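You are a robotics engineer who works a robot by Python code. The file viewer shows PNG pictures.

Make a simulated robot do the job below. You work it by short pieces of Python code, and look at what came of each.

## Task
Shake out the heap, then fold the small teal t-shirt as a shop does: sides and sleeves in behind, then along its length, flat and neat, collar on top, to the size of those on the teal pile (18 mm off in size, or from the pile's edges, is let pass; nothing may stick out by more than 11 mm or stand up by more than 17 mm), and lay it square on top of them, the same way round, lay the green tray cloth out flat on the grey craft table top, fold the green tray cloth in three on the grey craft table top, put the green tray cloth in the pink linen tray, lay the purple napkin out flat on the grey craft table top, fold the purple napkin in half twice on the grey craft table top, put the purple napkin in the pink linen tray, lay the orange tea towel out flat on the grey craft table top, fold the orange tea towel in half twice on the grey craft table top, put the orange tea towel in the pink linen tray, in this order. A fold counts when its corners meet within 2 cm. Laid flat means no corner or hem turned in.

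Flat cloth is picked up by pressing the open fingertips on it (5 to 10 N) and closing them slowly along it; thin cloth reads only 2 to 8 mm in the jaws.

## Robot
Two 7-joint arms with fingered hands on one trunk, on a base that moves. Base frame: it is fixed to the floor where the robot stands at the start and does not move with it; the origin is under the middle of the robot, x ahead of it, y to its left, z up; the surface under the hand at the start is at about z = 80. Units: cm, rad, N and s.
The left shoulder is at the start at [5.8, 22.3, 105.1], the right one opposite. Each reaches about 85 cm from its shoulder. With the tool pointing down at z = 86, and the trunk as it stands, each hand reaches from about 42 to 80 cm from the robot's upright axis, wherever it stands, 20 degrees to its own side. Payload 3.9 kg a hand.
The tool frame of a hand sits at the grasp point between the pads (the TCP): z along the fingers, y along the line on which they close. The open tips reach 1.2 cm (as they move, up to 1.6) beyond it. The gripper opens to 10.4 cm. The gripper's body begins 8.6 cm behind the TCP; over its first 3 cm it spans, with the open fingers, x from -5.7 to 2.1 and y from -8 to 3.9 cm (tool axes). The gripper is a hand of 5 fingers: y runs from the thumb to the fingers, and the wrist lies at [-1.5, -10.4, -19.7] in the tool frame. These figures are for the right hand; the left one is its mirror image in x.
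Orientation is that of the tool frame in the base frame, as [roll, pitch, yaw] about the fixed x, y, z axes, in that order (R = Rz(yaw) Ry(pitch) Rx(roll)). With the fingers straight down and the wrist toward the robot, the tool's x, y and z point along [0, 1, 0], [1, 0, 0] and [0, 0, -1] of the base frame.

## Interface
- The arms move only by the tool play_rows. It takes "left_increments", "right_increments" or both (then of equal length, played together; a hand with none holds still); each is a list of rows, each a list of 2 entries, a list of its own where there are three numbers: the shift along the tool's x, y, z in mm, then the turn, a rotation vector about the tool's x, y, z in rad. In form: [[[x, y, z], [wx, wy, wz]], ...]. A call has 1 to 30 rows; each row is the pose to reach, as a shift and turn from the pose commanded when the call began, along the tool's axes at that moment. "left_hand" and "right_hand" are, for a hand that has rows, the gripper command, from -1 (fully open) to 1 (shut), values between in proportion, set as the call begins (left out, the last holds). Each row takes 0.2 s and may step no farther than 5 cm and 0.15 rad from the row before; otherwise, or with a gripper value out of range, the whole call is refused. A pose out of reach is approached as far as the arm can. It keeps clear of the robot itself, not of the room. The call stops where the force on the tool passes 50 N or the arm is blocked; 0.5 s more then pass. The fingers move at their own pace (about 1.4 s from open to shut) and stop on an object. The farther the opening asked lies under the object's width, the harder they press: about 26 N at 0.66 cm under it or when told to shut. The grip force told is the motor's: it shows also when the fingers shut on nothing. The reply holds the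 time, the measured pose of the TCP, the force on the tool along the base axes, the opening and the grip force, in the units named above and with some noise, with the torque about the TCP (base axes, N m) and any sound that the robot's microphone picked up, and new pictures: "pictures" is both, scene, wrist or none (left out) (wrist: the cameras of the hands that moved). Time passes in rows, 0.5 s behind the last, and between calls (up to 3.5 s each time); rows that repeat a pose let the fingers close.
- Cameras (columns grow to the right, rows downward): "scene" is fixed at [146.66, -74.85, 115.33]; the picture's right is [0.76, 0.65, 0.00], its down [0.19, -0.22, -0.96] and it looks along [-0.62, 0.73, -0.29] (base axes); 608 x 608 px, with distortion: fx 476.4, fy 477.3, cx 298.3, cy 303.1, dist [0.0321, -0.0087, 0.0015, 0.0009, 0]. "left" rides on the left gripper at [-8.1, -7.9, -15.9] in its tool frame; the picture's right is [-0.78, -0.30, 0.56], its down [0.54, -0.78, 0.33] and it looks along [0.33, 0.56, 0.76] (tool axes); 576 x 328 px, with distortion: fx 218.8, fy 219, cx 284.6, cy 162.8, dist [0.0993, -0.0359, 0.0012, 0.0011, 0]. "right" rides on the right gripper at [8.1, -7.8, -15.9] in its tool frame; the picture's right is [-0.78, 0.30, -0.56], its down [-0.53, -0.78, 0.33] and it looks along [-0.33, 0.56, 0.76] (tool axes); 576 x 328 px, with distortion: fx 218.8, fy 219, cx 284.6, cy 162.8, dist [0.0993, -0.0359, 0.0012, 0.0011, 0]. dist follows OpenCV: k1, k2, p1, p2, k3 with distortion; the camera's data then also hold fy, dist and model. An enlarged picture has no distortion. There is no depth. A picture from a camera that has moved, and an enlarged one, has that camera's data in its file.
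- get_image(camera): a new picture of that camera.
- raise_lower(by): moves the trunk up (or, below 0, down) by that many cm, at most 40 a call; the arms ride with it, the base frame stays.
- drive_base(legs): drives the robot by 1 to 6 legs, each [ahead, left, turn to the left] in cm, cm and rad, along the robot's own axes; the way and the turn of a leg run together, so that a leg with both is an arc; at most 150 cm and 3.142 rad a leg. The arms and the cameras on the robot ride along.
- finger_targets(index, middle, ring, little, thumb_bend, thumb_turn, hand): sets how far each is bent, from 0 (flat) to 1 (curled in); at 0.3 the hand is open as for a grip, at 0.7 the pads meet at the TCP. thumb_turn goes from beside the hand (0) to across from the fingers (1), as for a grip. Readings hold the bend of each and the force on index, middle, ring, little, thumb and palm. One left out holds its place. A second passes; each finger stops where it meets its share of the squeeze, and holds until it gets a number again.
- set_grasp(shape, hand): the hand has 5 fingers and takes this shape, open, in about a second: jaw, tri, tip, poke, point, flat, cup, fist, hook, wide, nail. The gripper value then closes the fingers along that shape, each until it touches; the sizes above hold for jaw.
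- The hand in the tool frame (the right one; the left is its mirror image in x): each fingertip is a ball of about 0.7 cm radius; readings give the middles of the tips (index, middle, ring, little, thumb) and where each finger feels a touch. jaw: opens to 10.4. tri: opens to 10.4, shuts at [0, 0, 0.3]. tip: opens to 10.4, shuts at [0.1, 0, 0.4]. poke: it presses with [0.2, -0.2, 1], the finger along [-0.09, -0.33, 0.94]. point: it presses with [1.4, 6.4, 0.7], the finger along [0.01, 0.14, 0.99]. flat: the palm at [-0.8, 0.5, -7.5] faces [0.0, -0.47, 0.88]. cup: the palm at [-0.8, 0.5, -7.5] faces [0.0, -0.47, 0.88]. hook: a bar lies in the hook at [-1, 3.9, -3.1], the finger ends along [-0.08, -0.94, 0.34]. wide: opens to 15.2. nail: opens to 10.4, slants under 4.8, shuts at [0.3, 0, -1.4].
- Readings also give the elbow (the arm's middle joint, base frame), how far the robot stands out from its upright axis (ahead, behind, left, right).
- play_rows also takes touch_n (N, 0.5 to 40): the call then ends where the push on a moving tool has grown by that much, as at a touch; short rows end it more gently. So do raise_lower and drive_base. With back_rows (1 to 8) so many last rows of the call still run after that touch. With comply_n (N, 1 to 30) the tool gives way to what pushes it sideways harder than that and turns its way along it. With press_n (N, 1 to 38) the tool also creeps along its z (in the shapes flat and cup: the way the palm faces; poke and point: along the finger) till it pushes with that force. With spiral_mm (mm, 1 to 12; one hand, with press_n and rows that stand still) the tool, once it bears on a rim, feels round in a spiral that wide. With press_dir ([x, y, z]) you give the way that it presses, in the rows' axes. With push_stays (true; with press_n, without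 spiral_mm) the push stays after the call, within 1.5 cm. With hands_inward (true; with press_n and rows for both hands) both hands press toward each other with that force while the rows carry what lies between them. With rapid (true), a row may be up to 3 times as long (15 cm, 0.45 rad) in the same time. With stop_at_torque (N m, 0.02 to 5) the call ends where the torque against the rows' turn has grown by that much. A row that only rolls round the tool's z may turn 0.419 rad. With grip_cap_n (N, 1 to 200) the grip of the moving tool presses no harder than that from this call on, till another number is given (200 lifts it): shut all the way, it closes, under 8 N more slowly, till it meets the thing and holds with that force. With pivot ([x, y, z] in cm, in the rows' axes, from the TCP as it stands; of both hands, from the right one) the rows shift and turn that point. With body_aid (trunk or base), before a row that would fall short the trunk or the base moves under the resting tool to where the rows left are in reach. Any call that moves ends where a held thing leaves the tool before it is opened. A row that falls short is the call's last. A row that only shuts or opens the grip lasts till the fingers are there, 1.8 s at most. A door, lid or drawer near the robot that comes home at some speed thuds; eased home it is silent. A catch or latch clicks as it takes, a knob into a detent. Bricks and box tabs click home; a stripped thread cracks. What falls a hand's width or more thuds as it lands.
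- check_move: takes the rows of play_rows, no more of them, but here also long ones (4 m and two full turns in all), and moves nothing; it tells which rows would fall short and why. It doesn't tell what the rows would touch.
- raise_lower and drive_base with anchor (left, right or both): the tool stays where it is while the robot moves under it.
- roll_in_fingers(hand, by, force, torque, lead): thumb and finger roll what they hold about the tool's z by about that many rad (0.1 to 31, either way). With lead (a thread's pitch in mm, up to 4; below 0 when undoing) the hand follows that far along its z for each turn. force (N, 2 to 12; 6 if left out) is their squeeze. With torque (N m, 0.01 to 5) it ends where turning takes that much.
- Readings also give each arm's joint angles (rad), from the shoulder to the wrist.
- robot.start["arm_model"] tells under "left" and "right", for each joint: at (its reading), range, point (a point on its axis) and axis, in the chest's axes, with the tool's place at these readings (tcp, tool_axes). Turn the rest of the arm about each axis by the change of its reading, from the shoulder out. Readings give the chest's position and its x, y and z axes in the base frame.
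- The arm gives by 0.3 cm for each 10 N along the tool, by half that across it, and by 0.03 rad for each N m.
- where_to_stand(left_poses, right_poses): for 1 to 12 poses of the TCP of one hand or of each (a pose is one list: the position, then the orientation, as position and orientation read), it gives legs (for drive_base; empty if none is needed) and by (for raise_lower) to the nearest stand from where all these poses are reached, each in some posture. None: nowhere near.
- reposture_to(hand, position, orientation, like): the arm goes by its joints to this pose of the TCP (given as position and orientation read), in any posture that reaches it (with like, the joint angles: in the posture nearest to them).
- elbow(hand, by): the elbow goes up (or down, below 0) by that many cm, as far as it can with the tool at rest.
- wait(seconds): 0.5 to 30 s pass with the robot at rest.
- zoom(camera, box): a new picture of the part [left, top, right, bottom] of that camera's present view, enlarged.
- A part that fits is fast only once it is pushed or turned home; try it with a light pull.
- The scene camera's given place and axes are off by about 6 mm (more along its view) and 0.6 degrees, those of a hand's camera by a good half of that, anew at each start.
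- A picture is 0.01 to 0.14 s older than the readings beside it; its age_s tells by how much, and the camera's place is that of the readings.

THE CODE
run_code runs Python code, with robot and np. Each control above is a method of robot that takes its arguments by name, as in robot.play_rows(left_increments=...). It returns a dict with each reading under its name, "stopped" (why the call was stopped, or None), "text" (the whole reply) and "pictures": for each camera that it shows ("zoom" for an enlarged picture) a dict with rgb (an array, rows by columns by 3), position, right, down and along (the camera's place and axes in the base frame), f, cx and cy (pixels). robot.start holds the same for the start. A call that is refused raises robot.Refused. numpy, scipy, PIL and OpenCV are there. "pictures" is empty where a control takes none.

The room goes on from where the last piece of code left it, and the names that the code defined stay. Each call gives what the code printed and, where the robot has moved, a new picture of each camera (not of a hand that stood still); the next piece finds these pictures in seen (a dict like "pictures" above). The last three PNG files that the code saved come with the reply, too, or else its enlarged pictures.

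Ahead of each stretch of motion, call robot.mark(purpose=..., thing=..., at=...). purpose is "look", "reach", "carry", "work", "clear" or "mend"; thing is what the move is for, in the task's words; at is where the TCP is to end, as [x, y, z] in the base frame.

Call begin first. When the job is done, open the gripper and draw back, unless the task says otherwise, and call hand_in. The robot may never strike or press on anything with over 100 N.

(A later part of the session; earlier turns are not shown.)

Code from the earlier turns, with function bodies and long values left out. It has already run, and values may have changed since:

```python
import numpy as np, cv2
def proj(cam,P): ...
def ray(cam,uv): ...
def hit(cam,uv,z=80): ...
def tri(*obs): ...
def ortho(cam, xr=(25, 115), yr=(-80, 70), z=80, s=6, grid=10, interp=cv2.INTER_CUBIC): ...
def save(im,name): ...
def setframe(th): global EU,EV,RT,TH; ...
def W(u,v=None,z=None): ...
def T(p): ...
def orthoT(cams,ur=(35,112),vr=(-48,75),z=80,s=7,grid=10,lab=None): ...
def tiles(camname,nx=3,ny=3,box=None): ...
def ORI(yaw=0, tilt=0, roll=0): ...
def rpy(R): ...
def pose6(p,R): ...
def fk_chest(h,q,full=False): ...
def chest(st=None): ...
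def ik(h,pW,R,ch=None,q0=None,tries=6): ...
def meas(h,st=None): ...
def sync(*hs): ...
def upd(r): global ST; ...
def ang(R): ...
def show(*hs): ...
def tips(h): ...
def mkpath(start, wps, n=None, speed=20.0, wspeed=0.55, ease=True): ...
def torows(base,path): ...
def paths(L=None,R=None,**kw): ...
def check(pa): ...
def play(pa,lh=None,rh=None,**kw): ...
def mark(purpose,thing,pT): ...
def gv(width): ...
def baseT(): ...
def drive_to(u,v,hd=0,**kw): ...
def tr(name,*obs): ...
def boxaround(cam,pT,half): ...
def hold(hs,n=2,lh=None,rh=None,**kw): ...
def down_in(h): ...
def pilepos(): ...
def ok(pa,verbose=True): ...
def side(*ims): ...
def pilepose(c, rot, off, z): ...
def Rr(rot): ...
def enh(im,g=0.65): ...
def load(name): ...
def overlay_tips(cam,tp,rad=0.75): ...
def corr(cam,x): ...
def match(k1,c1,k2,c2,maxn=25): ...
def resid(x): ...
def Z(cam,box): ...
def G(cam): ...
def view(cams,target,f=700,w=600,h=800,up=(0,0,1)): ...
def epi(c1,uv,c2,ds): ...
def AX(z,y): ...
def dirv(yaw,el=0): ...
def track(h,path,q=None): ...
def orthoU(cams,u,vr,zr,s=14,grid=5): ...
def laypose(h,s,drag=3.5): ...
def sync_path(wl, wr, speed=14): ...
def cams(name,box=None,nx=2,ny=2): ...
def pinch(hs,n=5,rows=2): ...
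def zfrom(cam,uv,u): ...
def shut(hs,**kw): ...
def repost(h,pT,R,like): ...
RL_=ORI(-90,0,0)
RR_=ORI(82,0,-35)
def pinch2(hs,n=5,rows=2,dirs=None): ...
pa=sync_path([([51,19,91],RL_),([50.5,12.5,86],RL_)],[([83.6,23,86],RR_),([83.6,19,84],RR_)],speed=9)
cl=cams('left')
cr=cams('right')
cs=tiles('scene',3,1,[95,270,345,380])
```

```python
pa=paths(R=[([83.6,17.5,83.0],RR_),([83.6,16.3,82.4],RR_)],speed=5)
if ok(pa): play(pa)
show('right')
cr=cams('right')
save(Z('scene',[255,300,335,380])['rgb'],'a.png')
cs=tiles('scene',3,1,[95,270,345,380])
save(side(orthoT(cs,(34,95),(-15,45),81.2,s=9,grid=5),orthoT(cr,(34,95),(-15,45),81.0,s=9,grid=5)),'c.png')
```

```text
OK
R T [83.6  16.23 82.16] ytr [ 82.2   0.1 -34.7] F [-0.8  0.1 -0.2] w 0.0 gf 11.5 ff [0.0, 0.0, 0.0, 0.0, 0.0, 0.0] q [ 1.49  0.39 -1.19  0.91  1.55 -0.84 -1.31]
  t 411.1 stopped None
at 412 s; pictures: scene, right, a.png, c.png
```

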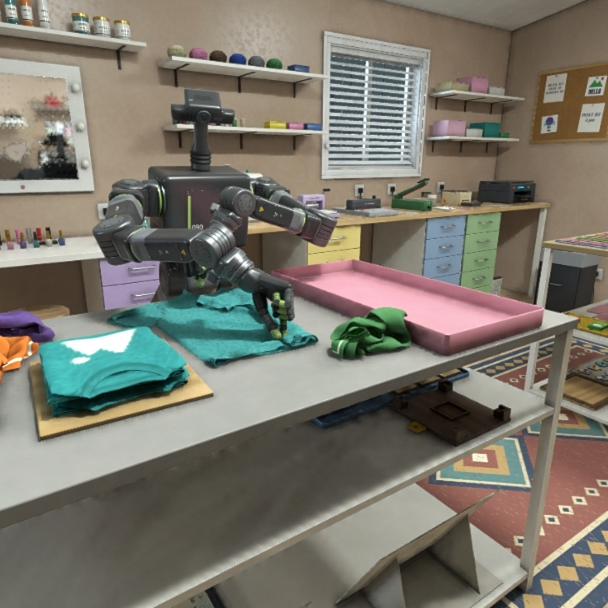

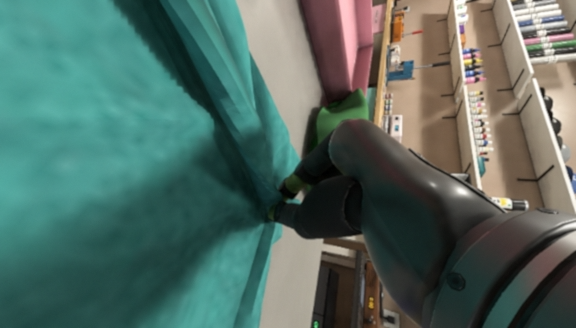

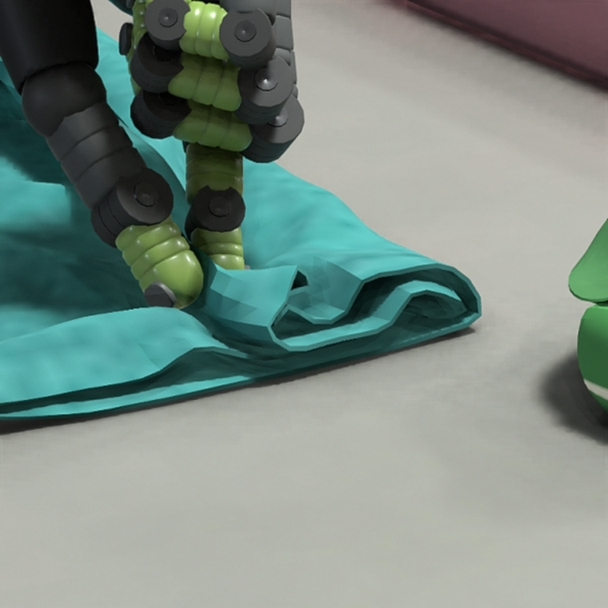

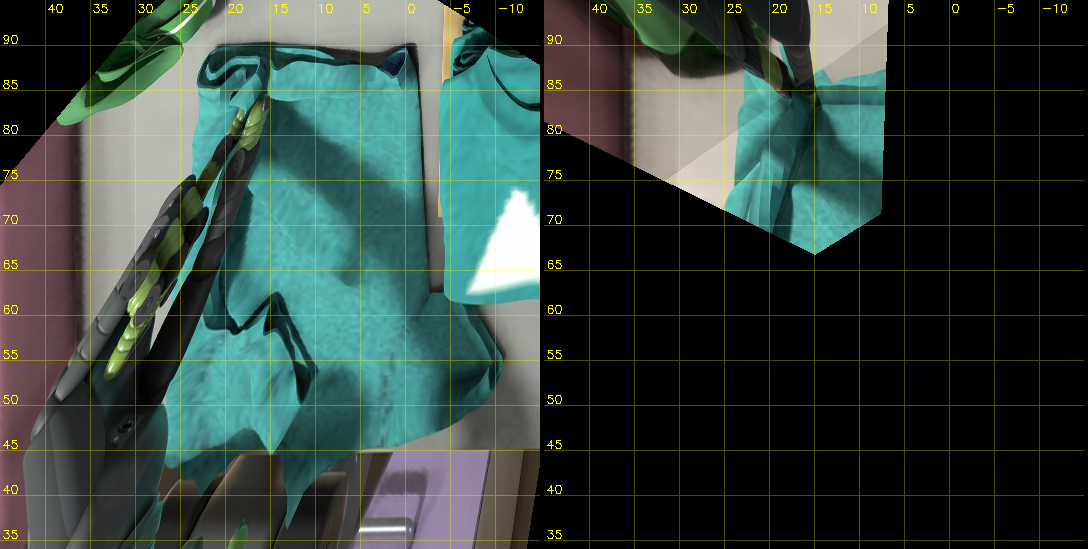

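```python
pa=paths(R=[([83.6,18.7,82.7],RR_)],speed=4)
if ok(pa): play(pa)
show('right')
cr=cams('right')
save(Z('scene',[255,300,335,380])['rgb'],'a.png')
cs=tiles('scene',3,1,[95,270,345,380])
save(side(orthoT(cs,(34,95),(-15,45),81.2,s=9,grid=5),orthoT(cr,(34,95),(-15,45),81.0,s=9,grid=5)),'c.png')
```

```text
OK
R T [83.55 18.65 82.38] ytr [ 82.2   0.1 -34.7] F [0.5 0.4 1.1] w 0.0 gf 11.7 ff [0.0, 0.0, 0.0, 0.0, 0.0, 0.0] q [ 1.5   0.36 -1.2   0.92  1.51 -0.84 -1.25]
  t 415.7 stopped None
at 417 s; pictures: scene, right, a.png, c.png
```

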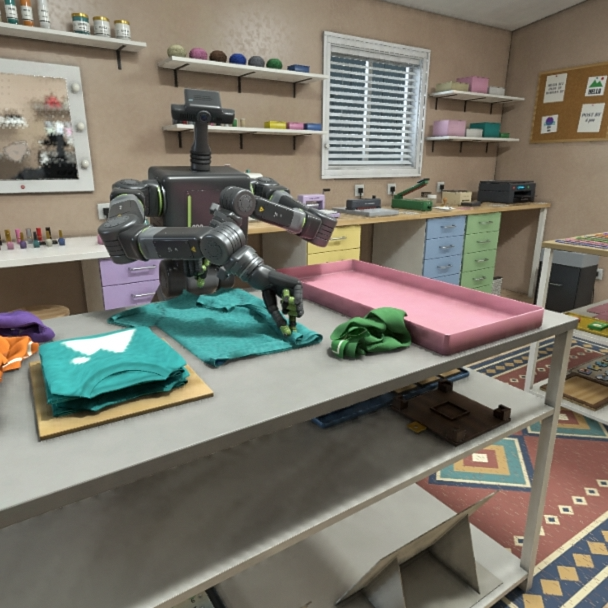

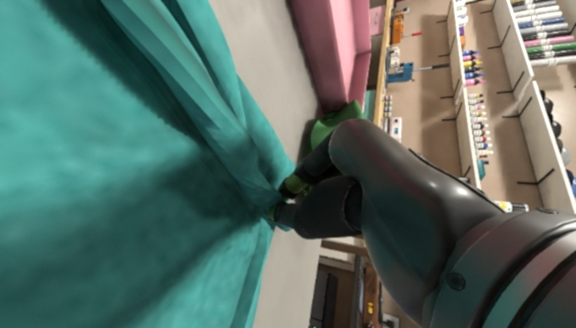

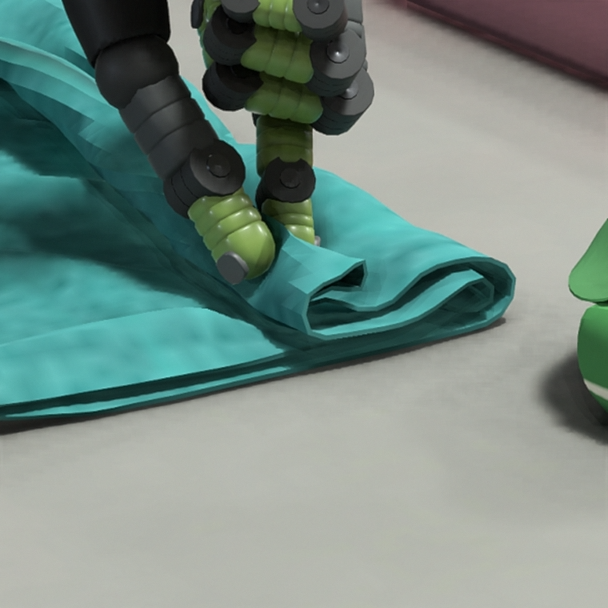

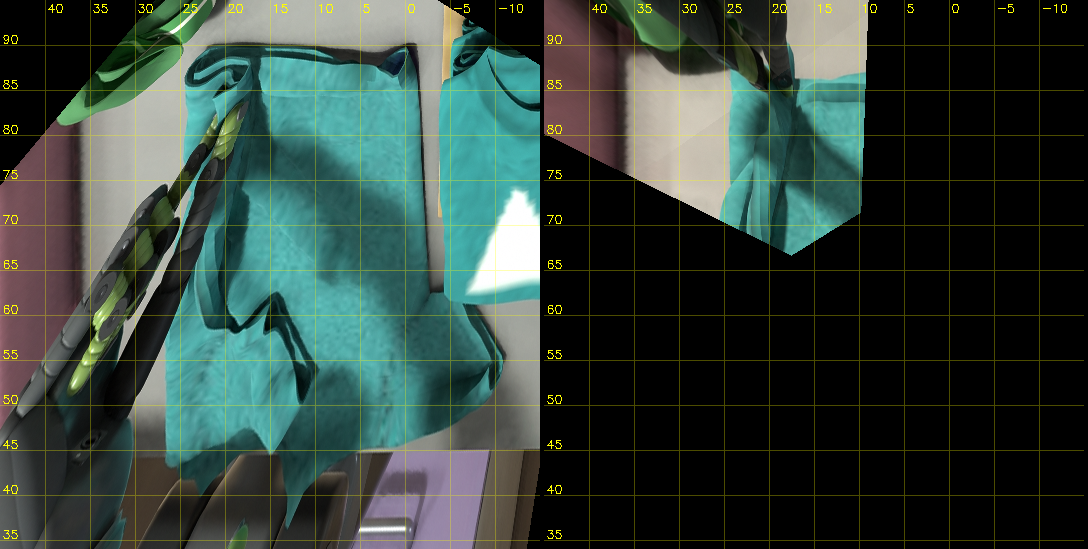

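```python
show()
print(tips('right'))
save(Z('scene',[185,260,335,380])['rgb'],'a.png')
```

```text
L T [50.47 12.43 86.14] ytr [-90.2   0.2  -0.1] F [ 0.   0.6 -0.3] w 0.0 gf 26.1 ff [0.0, 0.0, 0.1, 0.0, 0.0, 0.0] q [ 1.49  0.06 -1.23  1.58  1.39 -1.25 -0.14]
R T [83.55 18.65 82.38] ytr [ 82.2   0.1 -34.7] F [0.5 0.4 1.1] w 0.0 gf 11.7 ff [0.0, 0.0, 0.0, 0.0, 0.0, 0.0] q [ 1.5   0.36 -1.2   0.92  1.51 -0.84 -1.25]
  t 415.7 stopped None
[[83.78 19.19 82.03]
 [80.85 18.74 87.68]
 [81.89 18.45 89.24]
 [82.51 18.23 90.3 ]
 [83.82 17.68 82.11]]
at 419 s; pictures: a.png
```

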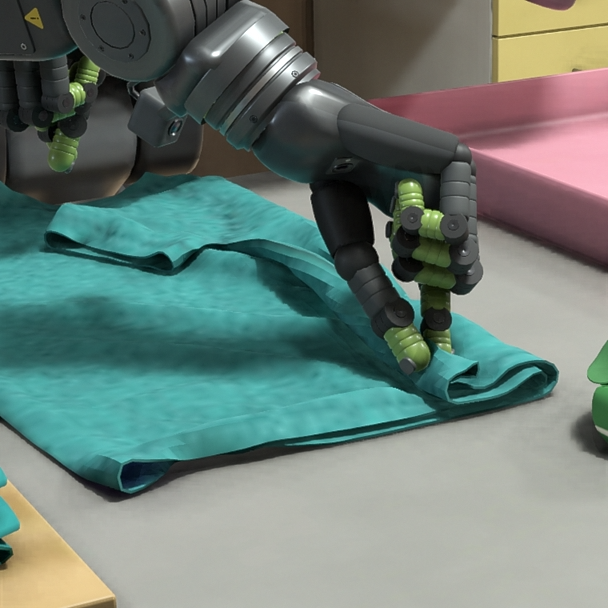

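```python
mark('clear','small teal t-shirt',[81,17,93])
hold(['right'],1,rh=gv(3.0))
pa=paths(L=[([50.5,16,95],RL_)],R=[([83.3,18.2,86],RR_),([81,17,93],RR_)],speed=10)
if ok(pa): r=play(pa,lh=gv(4))
show()
cl=cams('left'); cr=cams('right')
save(Z('scene',[185,260,335,380])['rgb'],'a.png')
save(side(orthoT(cl,(34,95),(-15,45),80.8,s=9,grid=5),orthoT(cr,(34,95),(-15,45),80.8,s=9,grid=5)),'c.png')
```

```text
OK
L T [50.51 15.88 94.94] ytr [-90.2   0.2  -0.1] F [0.8 0.1 0.8] w 3.96 gf 0.0 ff [0.0, 0.1, 0.1, 0.0, 0.0, 0.0] q [ 1.62  0.11 -1.09  1.62  1.53 -1.39 -0.11]
R T [81.04 16.79 92.65] ytr [ 82.    0.  -34.7] F [-0.2  0.2  0.4] w 3.07 gf 0.0 ff [0.1, 0.0, 0.0, 0.1, 0.2, 0.0] q [ 1.65  0.47 -1.19  1.1   1.52 -0.99 -1.09]
  t 422.8 stopped None
at 423 s; pictures: scene, right, left, a.png, c.png
```

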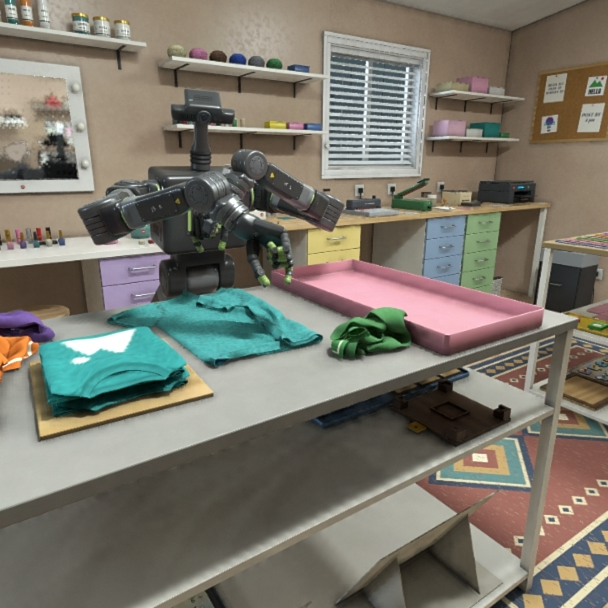

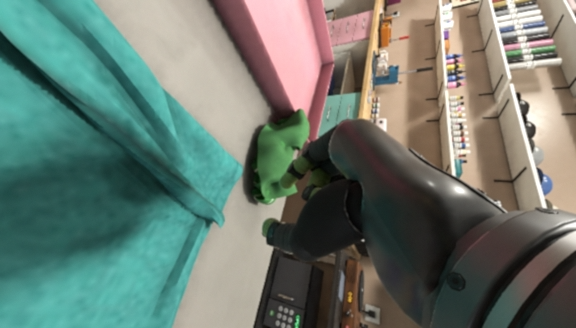

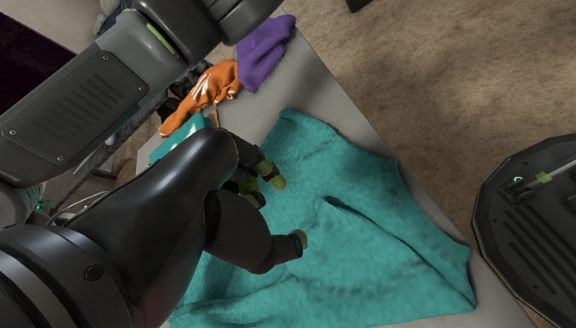

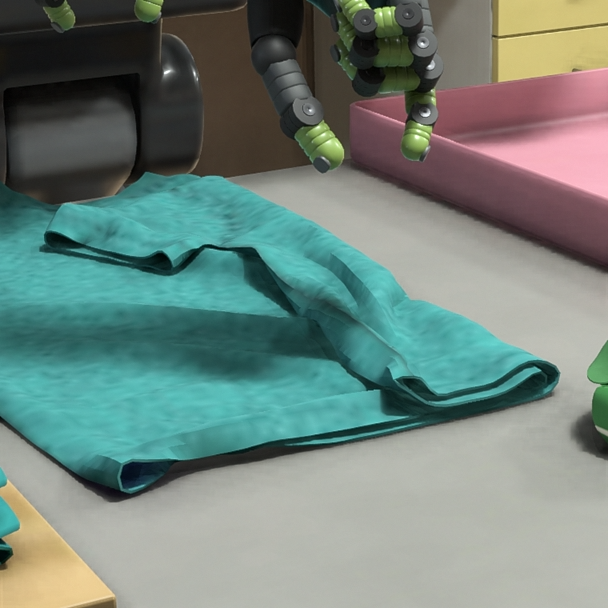

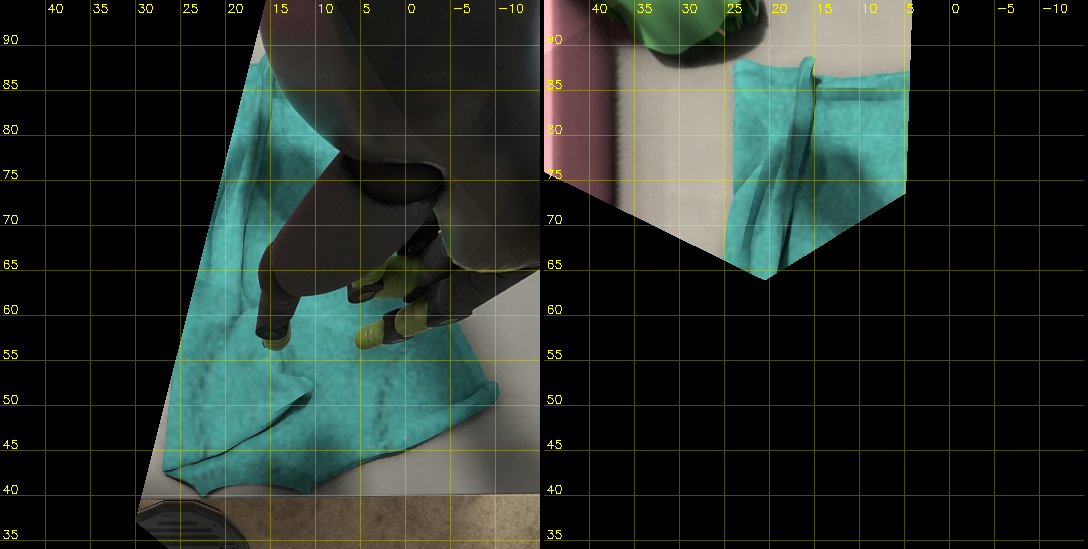

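```python
zs=Z('scene',[225,280,305,360]); save(zs['rgb'],'a.png')
zr=Z('right',[0,0,260,250]); save(zr['rgb'],'b.png')
zl=Z('left',[160,170,480,328]); save(zl['rgb'],'c.png')
```

```text
at 423 s; pictures: a.png, b.png, c.png
```

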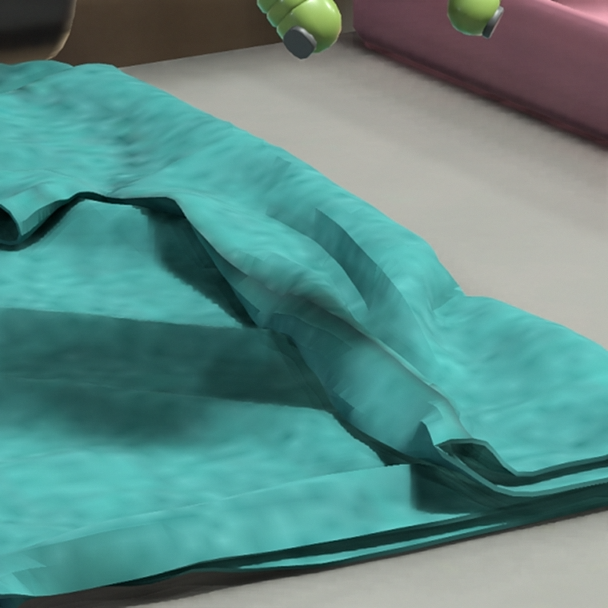

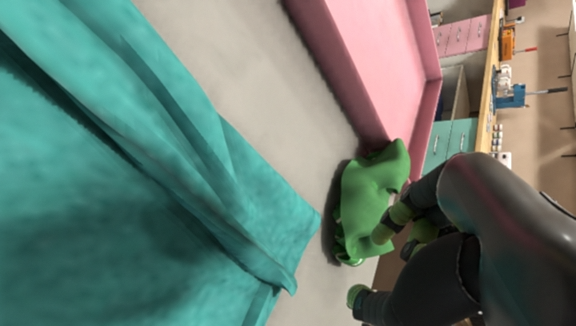

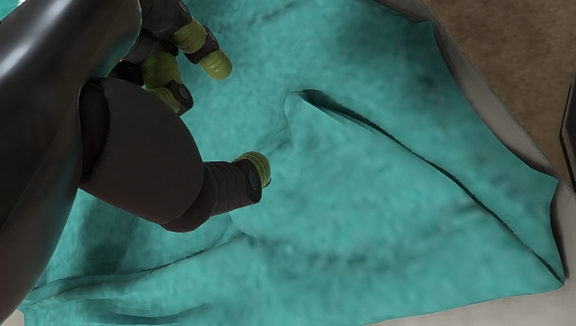

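```python
tr('crease start',(zs,(318,208)),(zr,(122,37)))
tr('flap corner',(zs,(445,443)),(zr,(294,291)))
tr('kink',(zs,(462,292)),(zr,(219,112)))
tr('edge notch',(zs,(270,328)),(zr,(135,167)))
tr('armpit',(zs,(172,198)),(zl,(245,235)))
zs2=Z('scene',[185,260,285,360])
tr('sleeve top corner',(zs2,(68,262)),(zl,(298,93)))
tr('sleeve under corner',(zs2,(262,305)),(zl,(228,212)))
tr('shoulder fold',(zs2,(325,173)),(zl,(562,288)))
save(zs2['rgb'],'a.png')
```

```text
crease start [66.91 22.38 82.27] [0.16 0.16]
flap corner [86.69 15.19 82.34] [0.04 0.04]
kink [73.18 23.95 81.1 ] [0.01 0.01]
edge notch [71.61 17.88 80.45] [0.36 0.36]
armpit [60.31 19.53 81.29] [1.13 1.13]
sleeve top corner [51.33 10.86 81.31] [0.11 0.11]
sleeve under corner [60.58 15.98 81.09] [0.5 0.5]
shoulder fold [42.76 26.93 80.94] [0.1 0.1]
at 423 s; pictures: a.png
```

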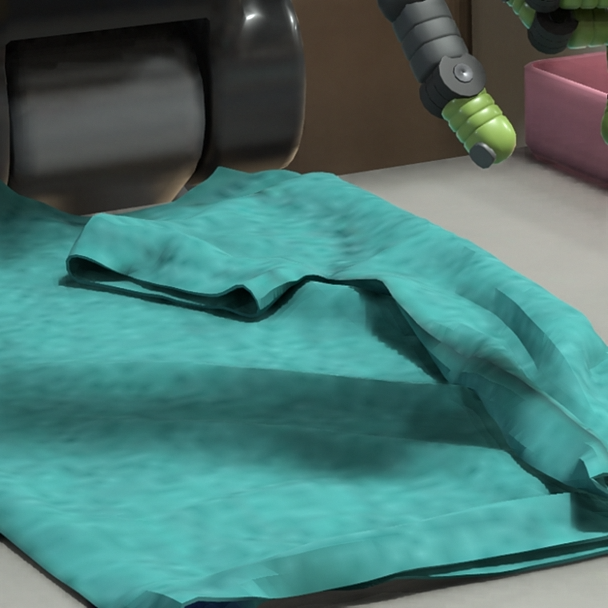

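```python
mark('mend','small teal t-shirt, left sleeve',[59.6,16.9,81.8])
RL2=ORI(-82,0,35); RA=ORI(0,0,0)
pa=sync_path([([54,31,98],ORI(-88,0,8)),([66,36,98],ORI(-85,0,22)),([76,35,97],RL2)],[([76,11,94],ORI(60,0,-25)),([66,11,92],ORI(28,0,-10)),([59.6,16.9,86],RA)],speed=16)
for h in pa: print(h,[(e,np.round(el).tolist()) for e,q,el in track(h,pa[h][::3])])
if ok(pa): play(pa)
show()
cr=cams('right',[150,100,420,328],1,1)
save(cr[1]['rgb'],'b.png')
save(Z('scene',[185,260,285,360])['rgb'],'a.png')
```

```text
left [(np.float64(0.0), [46.0, 56.0, 101.0]), (np.float64(0.0), [45.0, 63.0, 102.0]), (np.float64(0.0), [43.0, 66.0, 101.0]), (np.float64(0.0), [43.0, 67.0, 102.0]), (np.float64(0.0), [43.0, 66.0, 102.0]), (np.float64(0.0), [44.0, 64.0, 102.0])]
right [(np.float64(0.0), [44.0, -7.0, 103.0]), (np.float64(0.0), [42.0, -10.0, 104.0]), (np.float64(0.0), [41.0, -12.0, 104.0]), (np.float64(0.0), [39.0, -15.0, 103.0]), (np.float64(0.0), [38.0, -16.0, 102.0]), (np.float64(0.0), [39.0, -14.0, 100.0])]
OK
L T [76.02 34.97 97.13] ytr [-82.1  -0.   34.9] F [ 0.7  0.3 -0.6] w 3.96 gf 0.0 ff [0.0, 0.0, 0.0, 0.1, 0.1, 0.1] q [ 1.61  0.42 -1.01  1.35  1.27 -1.17 -0.81]
R T [59.66 16.71 85.71] ytr [ 0.3 -0.1  0.1] F [-0.2  0.   1.2] w 3.07 gf 0.1 ff [0.1, 0.0, 0.0, 0.0, 0.0, 0.0] q [ 1.58  0.72 -1.34  2.06  0.89 -1.54  1.27]
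  t 427.3 stopped None
at 427 s; pictures: scene, right, left, b.png, a.png
```

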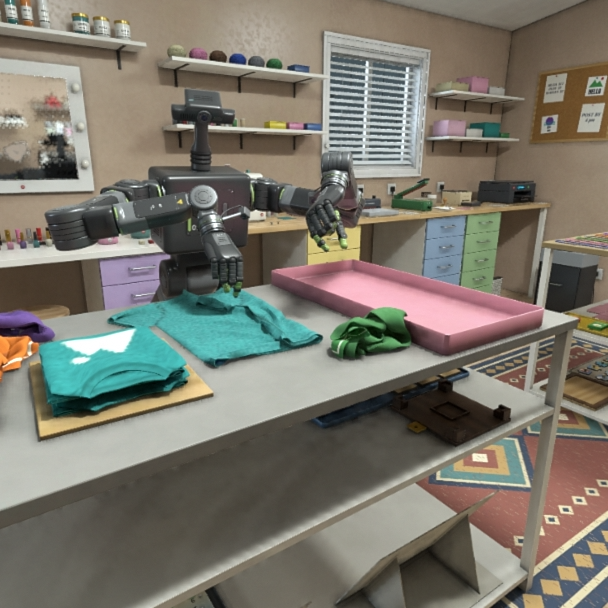

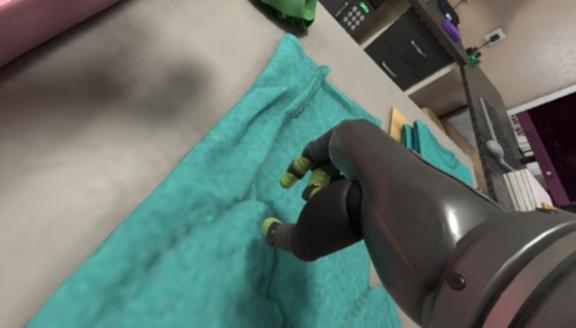

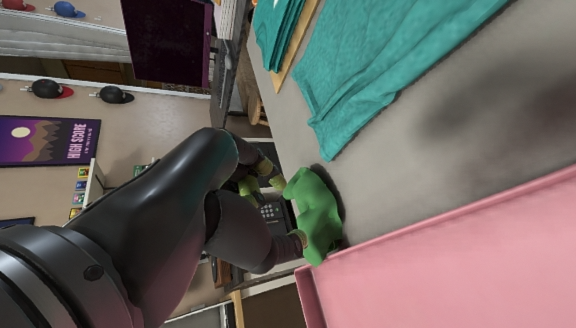

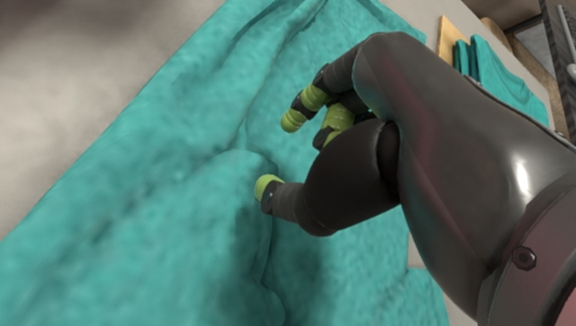

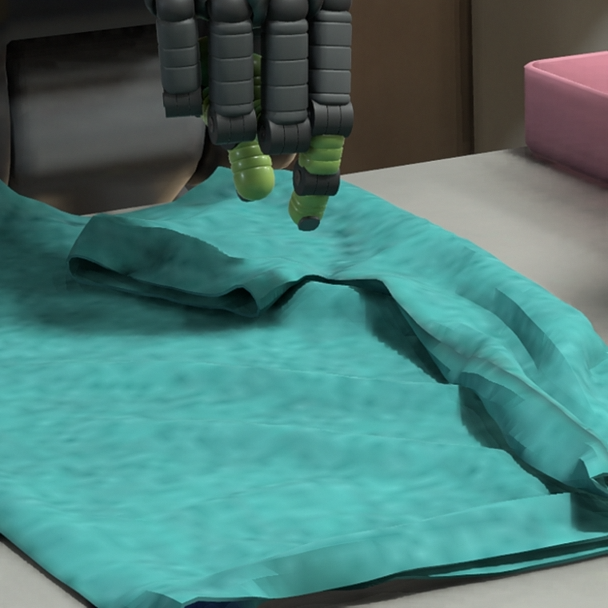

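```python
zs2=Z('scene',[185,260,285,360]); zr=cr[1]
tr('under corner',(zs2,(250,300)),(zr,(277,168)))
tr('armpit',(zs2,(315,277)),(zr,(243,148)))
tr('top corner',(zs2,(72,262)),(zr,(283,305)))
tp=tips('right'); print(tp)
def dots(cam,pts,col=(255,0,0)):
    im=cam['rgb'].copy()
    for p in pts:
        q=proj(cam,W(np.array(p,float))); cv2.circle(im,(int(round(q[0])),int(round(q[1]))),3,col,1)
    return im
tg=[tp[0]-[0,0,3.9],tp[4]-[0,0,3.9],tp[0],tp[4]]
save(dots(zs2,tg),'a.png'); save(dots(zr,tg),'b.png')
save(side(orthoT(cams('right'),(34,95),(-15,45),81.2,s=9,grid=5),orthoT(cams('left'),(34,95),(-15,45),81,s=9,grid=5)),'c.png')
```

```text
under corner [60.58 14.77 81.48] [0.14 0.14]
armpit [60.37 17.82 81.86] [0.03 0.03]
top corner [52.69 10.82 81.54] [0.2 0.2]
[[62.   16.73 85.35]
 [59.31 15.88 90.36]
 [58.9  14.24 91.23]
 [58.85 13.06 91.86]
 [57.32 16.67 85.42]]
at 427 s; pictures: a.png, b.png, c.png
```

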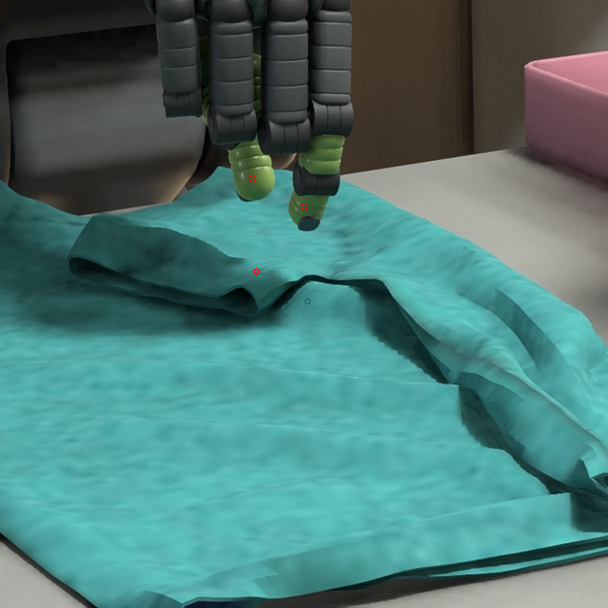

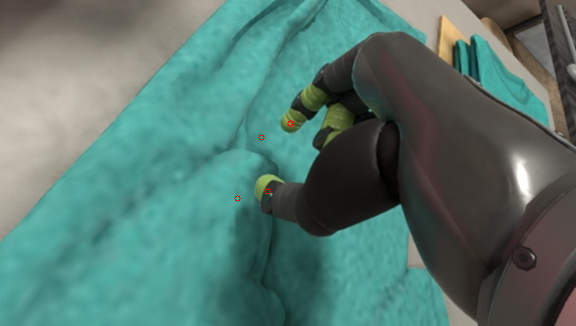

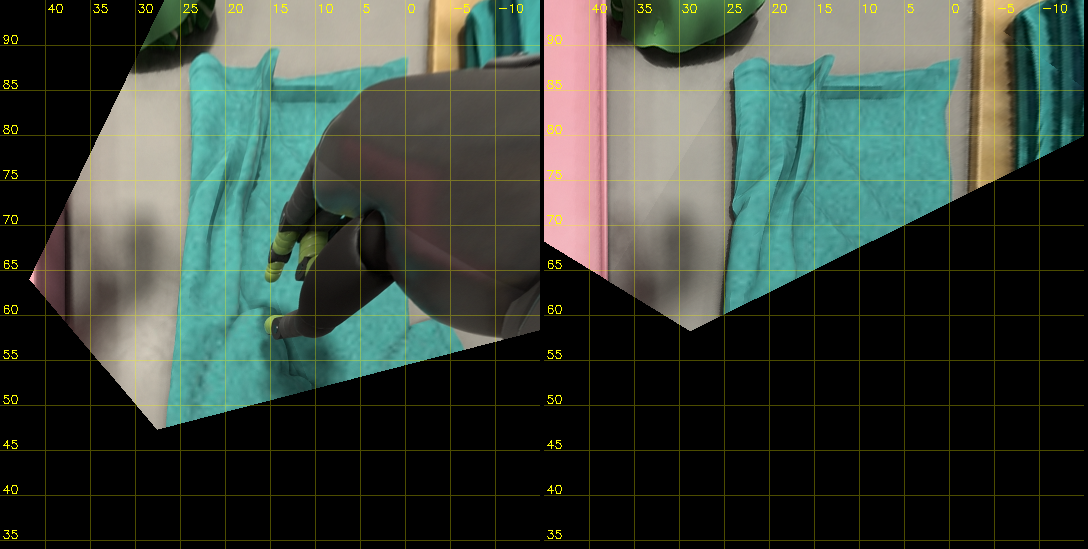

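```python
play(paths(R=[([59.85,15.9,82.0],RA)],speed=7))
show('right')
shut(['right'],grip_cap_n=15)
print(tips('right'))
play(paths(R=[([59.5,14.9,83.3],RA)],speed=4))
show('right')
save(Z('scene',[185,260,285,360])['rgb'],'a.png')
save(orthoT(cams('right'),(34,95),(-15,45),81.2,s=9,grid=5),'c.png')
```

```text
off right [-0.03 -0.32 -0.42] 0.007
R T [59.82 15.58 81.58] ytr [ 0.3 -0.1  0.2] F [ 0.6 -0.7  0.8] w 3.07 gf 0.1 ff [0.0, 0.0, 0.1, 0.1, 0.0, 0.1] q [ 1.49  0.75 -1.38  2.05  0.8  -1.47  1.27]
  t 428.6 stopped None
R T [59.82 15.61 81.6 ] ytr [ 0.4 -0.1  0.2] F [-0.7  0.6  0.6] w 0.01 gf 14.7 ff [0.0, 0.0, 0.0, 0.0, 0.0, 0.0] q [ 1.49  0.75 -1.38  2.05  0.8  -1.47  1.27]
  t 430.8 stopped None
[[60.23 15.77 81.23]
 [59.51 14.77 86.77]
 [59.23 13.06 87.56]
 [59.09 12.01 88.17]
 [58.92 15.48 81.15]]
R T [59.63 15.14 83.45] ytr [-0.2  0.4 -0. ] F [ 0.2  0.1 -0.6] w 0.01 gf 14.8 ff [0.0, 0.0, 0.1, 0.1, 0.0, 0.1] q [ 1.54  0.77 -1.38  2.07  0.84 -1.49  1.27]
  t 432.0 stopped None
at 432 s; pictures: scene, right, a.png, c.png
```

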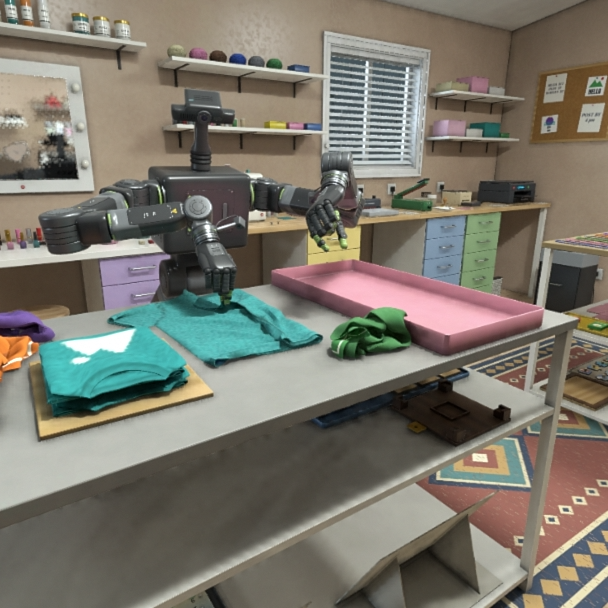

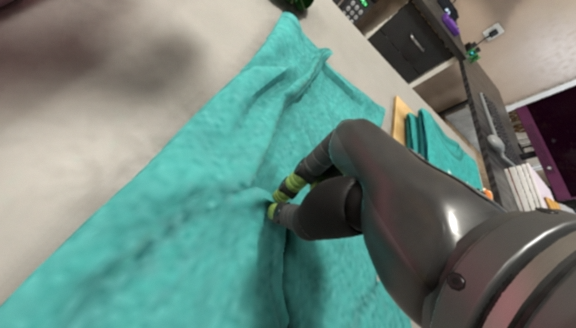

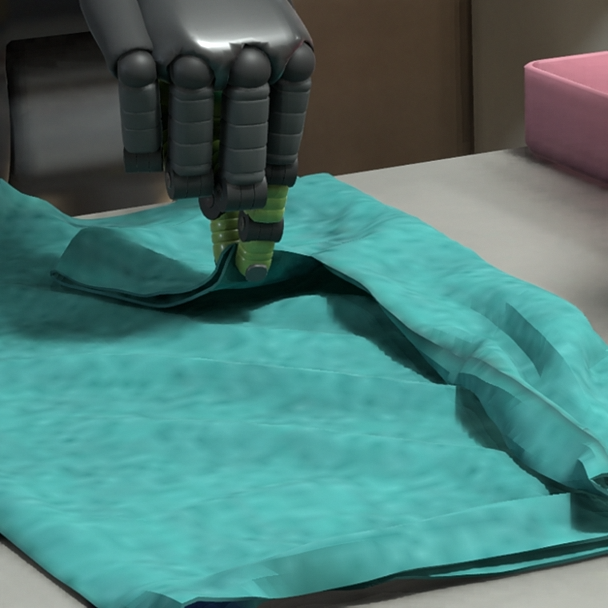

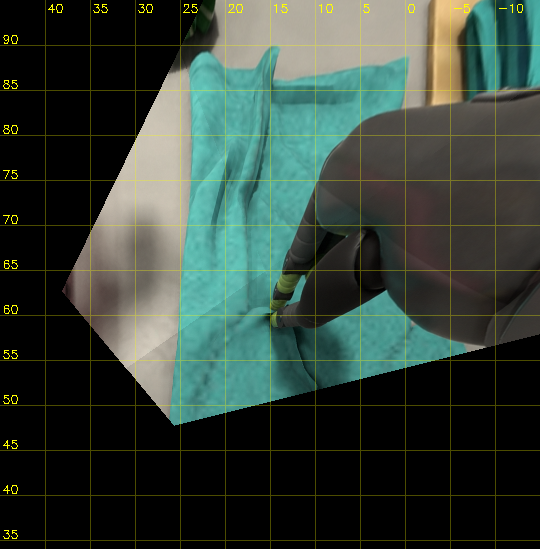

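```python
play(paths(R=[([58.9,13.0,83.0],RA)],speed=4))
show('right')
save(Z('scene',[200,260,320,380])['rgb'],'a.png')
save(side(orthoT(cams('right'),(34,95),(-15,45),81.2,s=9,grid=5),orthoT(cams('left'),(34,95),(-15,45),81,s=9,grid=5)),'c.png')
```

```text
R T [58.85 13.2  83.07] ytr [-0.   0.4  0. ] F [-0.2 -0.3  0.4] w 0.01 gf 14.4 ff [0.1, 0.0, 0.0, 0.1, 0.1, 0.0] q [ 1.52  0.83 -1.37  2.11  0.84 -1.47  1.25]
  t 433.3 stopped None
at 433 s; pictures: scene, right, a.png, c.png
```

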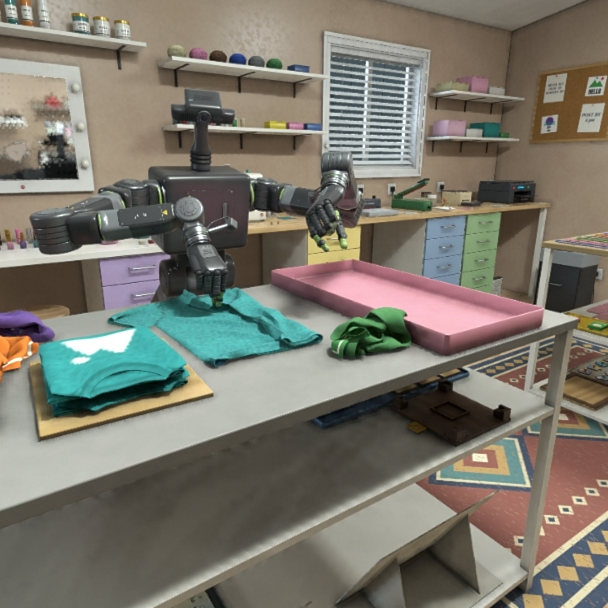

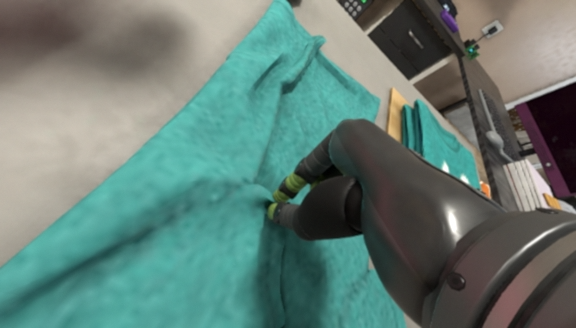

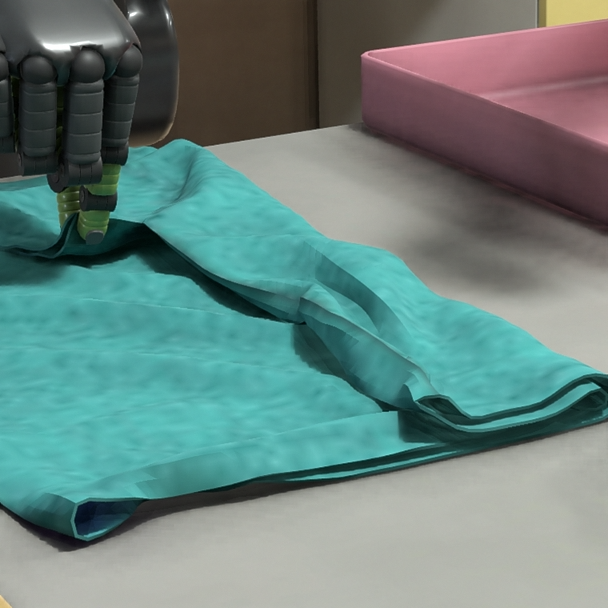

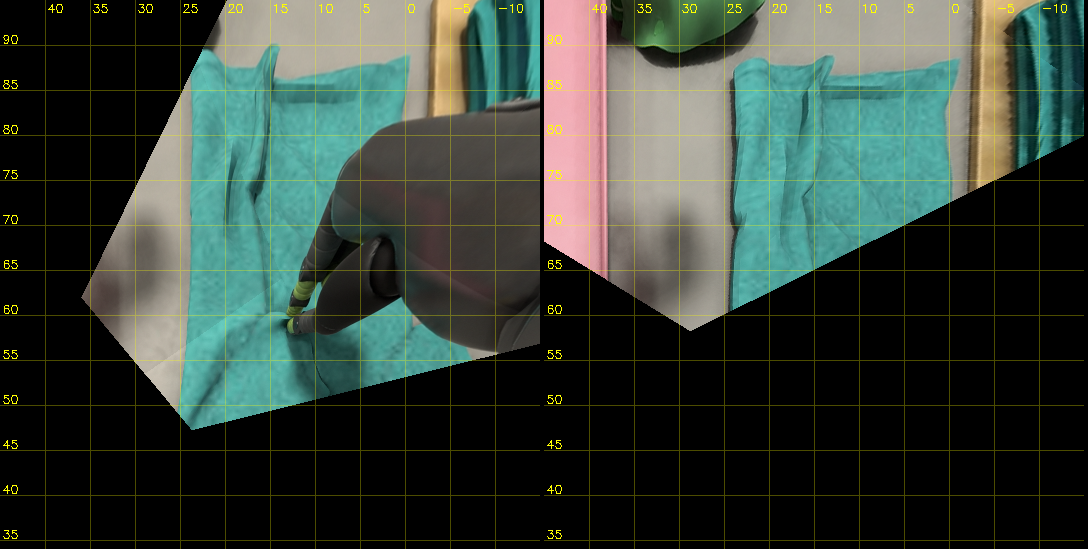

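```python
play(paths(R=[([59.2,13.5,82.3],RA)],speed=4))
mark('clear','small teal t-shirt',[58,14,93])
hold(['right'],1,rh=gv(2.6))
play(paths(R=[([59.2,13.5,85],RA),([57,15,93],ORI(10,0,0))],speed=10))
show('right')
save(Z('scene',[180,260,330,380])['rgb'],'a.png')
save(side(orthoT(cams('right'),(34,95),(-15,45),81.2,s=9,grid=5),orthoT(cams('left'),(34,95),(-15,45),81,s=9,grid=5)),'c.png')
```

```text
R T [57.01 15.23 93.12] ytr [ 9.8  0.3 -0.2] F [0.2 1.  0.1] w 2.69 gf 0.1 ff [0.0, 0.0, 0.1, 0.0, 0.1, 0.0] q [ 1.71  0.8  -1.24  2.13  1.13 -1.56  1.08]
  t 437.1 stopped None
at 437 s; pictures: scene, right, a.png, c.png
```

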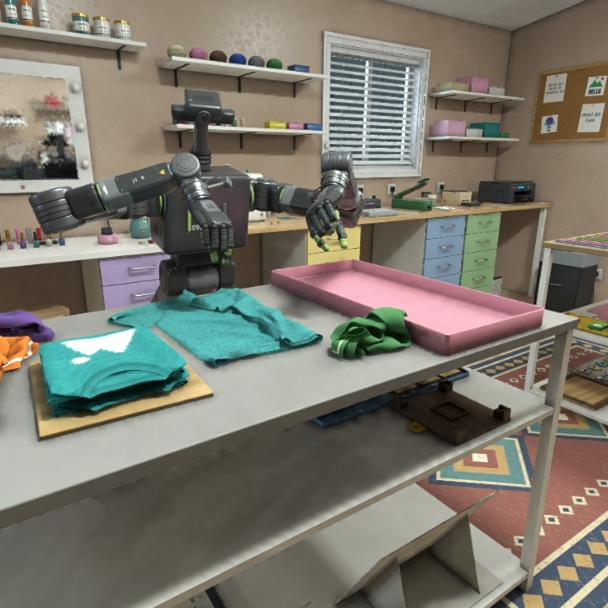

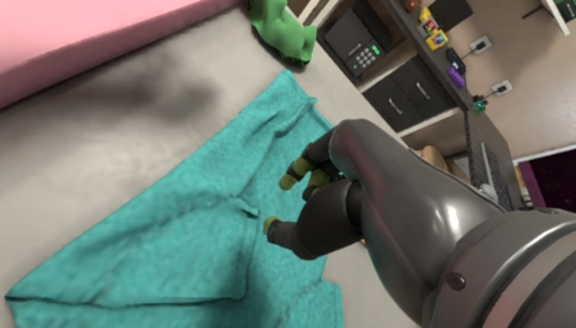

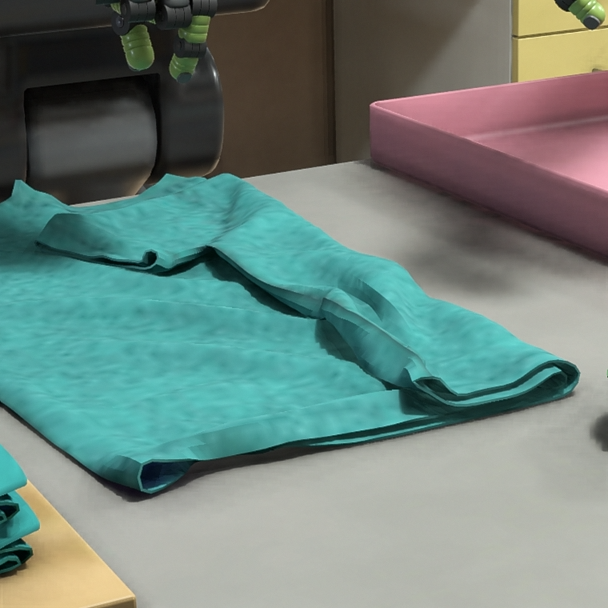

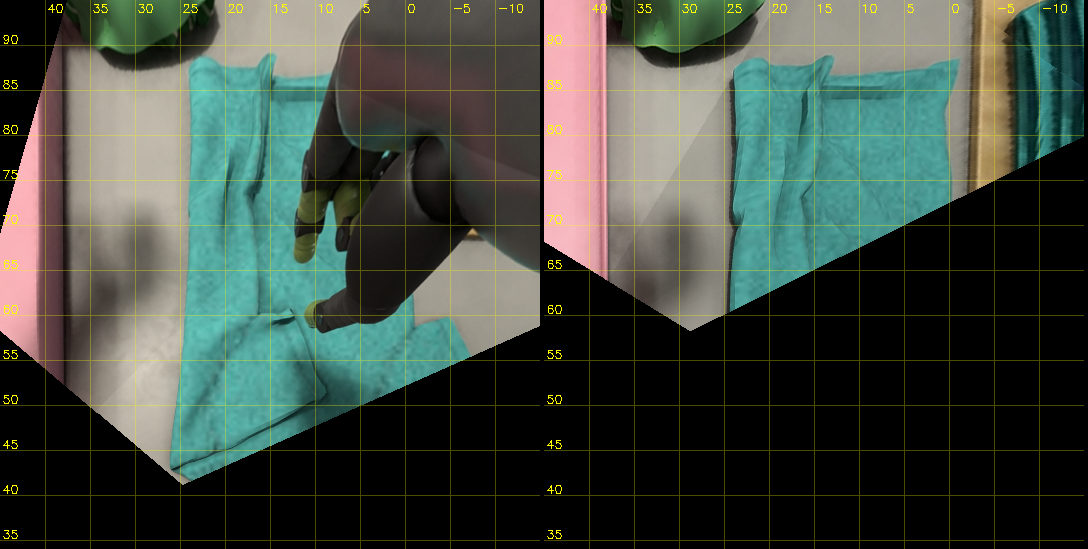

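```python
mark('reach','small teal t-shirt, right side and sleeve',[52,-10,86])
drive_to(7.84,4.0)
show()
cl=cams('left'); cr=cams('right')
save(side(orthoT(cr,(34,95),(-15,45),80.6,s=9,grid=5),orthoT(cl,(34,95),(-15,45),80.6,s=9,grid=5)),'c.png')
```

```text
base [8.06 3.8  0.11] None
L T [76.15 10.53 97.18] ytr [-81.5  -0.1  34.8] F [ 0.1 -0.8 -1. ] w 3.96 gf 0.1 ff [0.1, 0.0, 0.0, 0.0, 0.1, 0.0] q [ 1.61  0.42 -1.01  1.34  1.27 -1.17 -0.81]
R T [57.05 -9.4  93.1 ] ytr [10.2  0.1 -0.2] F [0.5 0.2 0. ] w 2.69 gf 0.1 ff [0.0, 0.0, 0.0, 0.0, 0.0, 0.0] q [ 1.71  0.81 -1.24  2.13  1.13 -1.56  1.08]
  t 439.4 stopped None
at 439 s; pictures: scene, right, left, c.png
```

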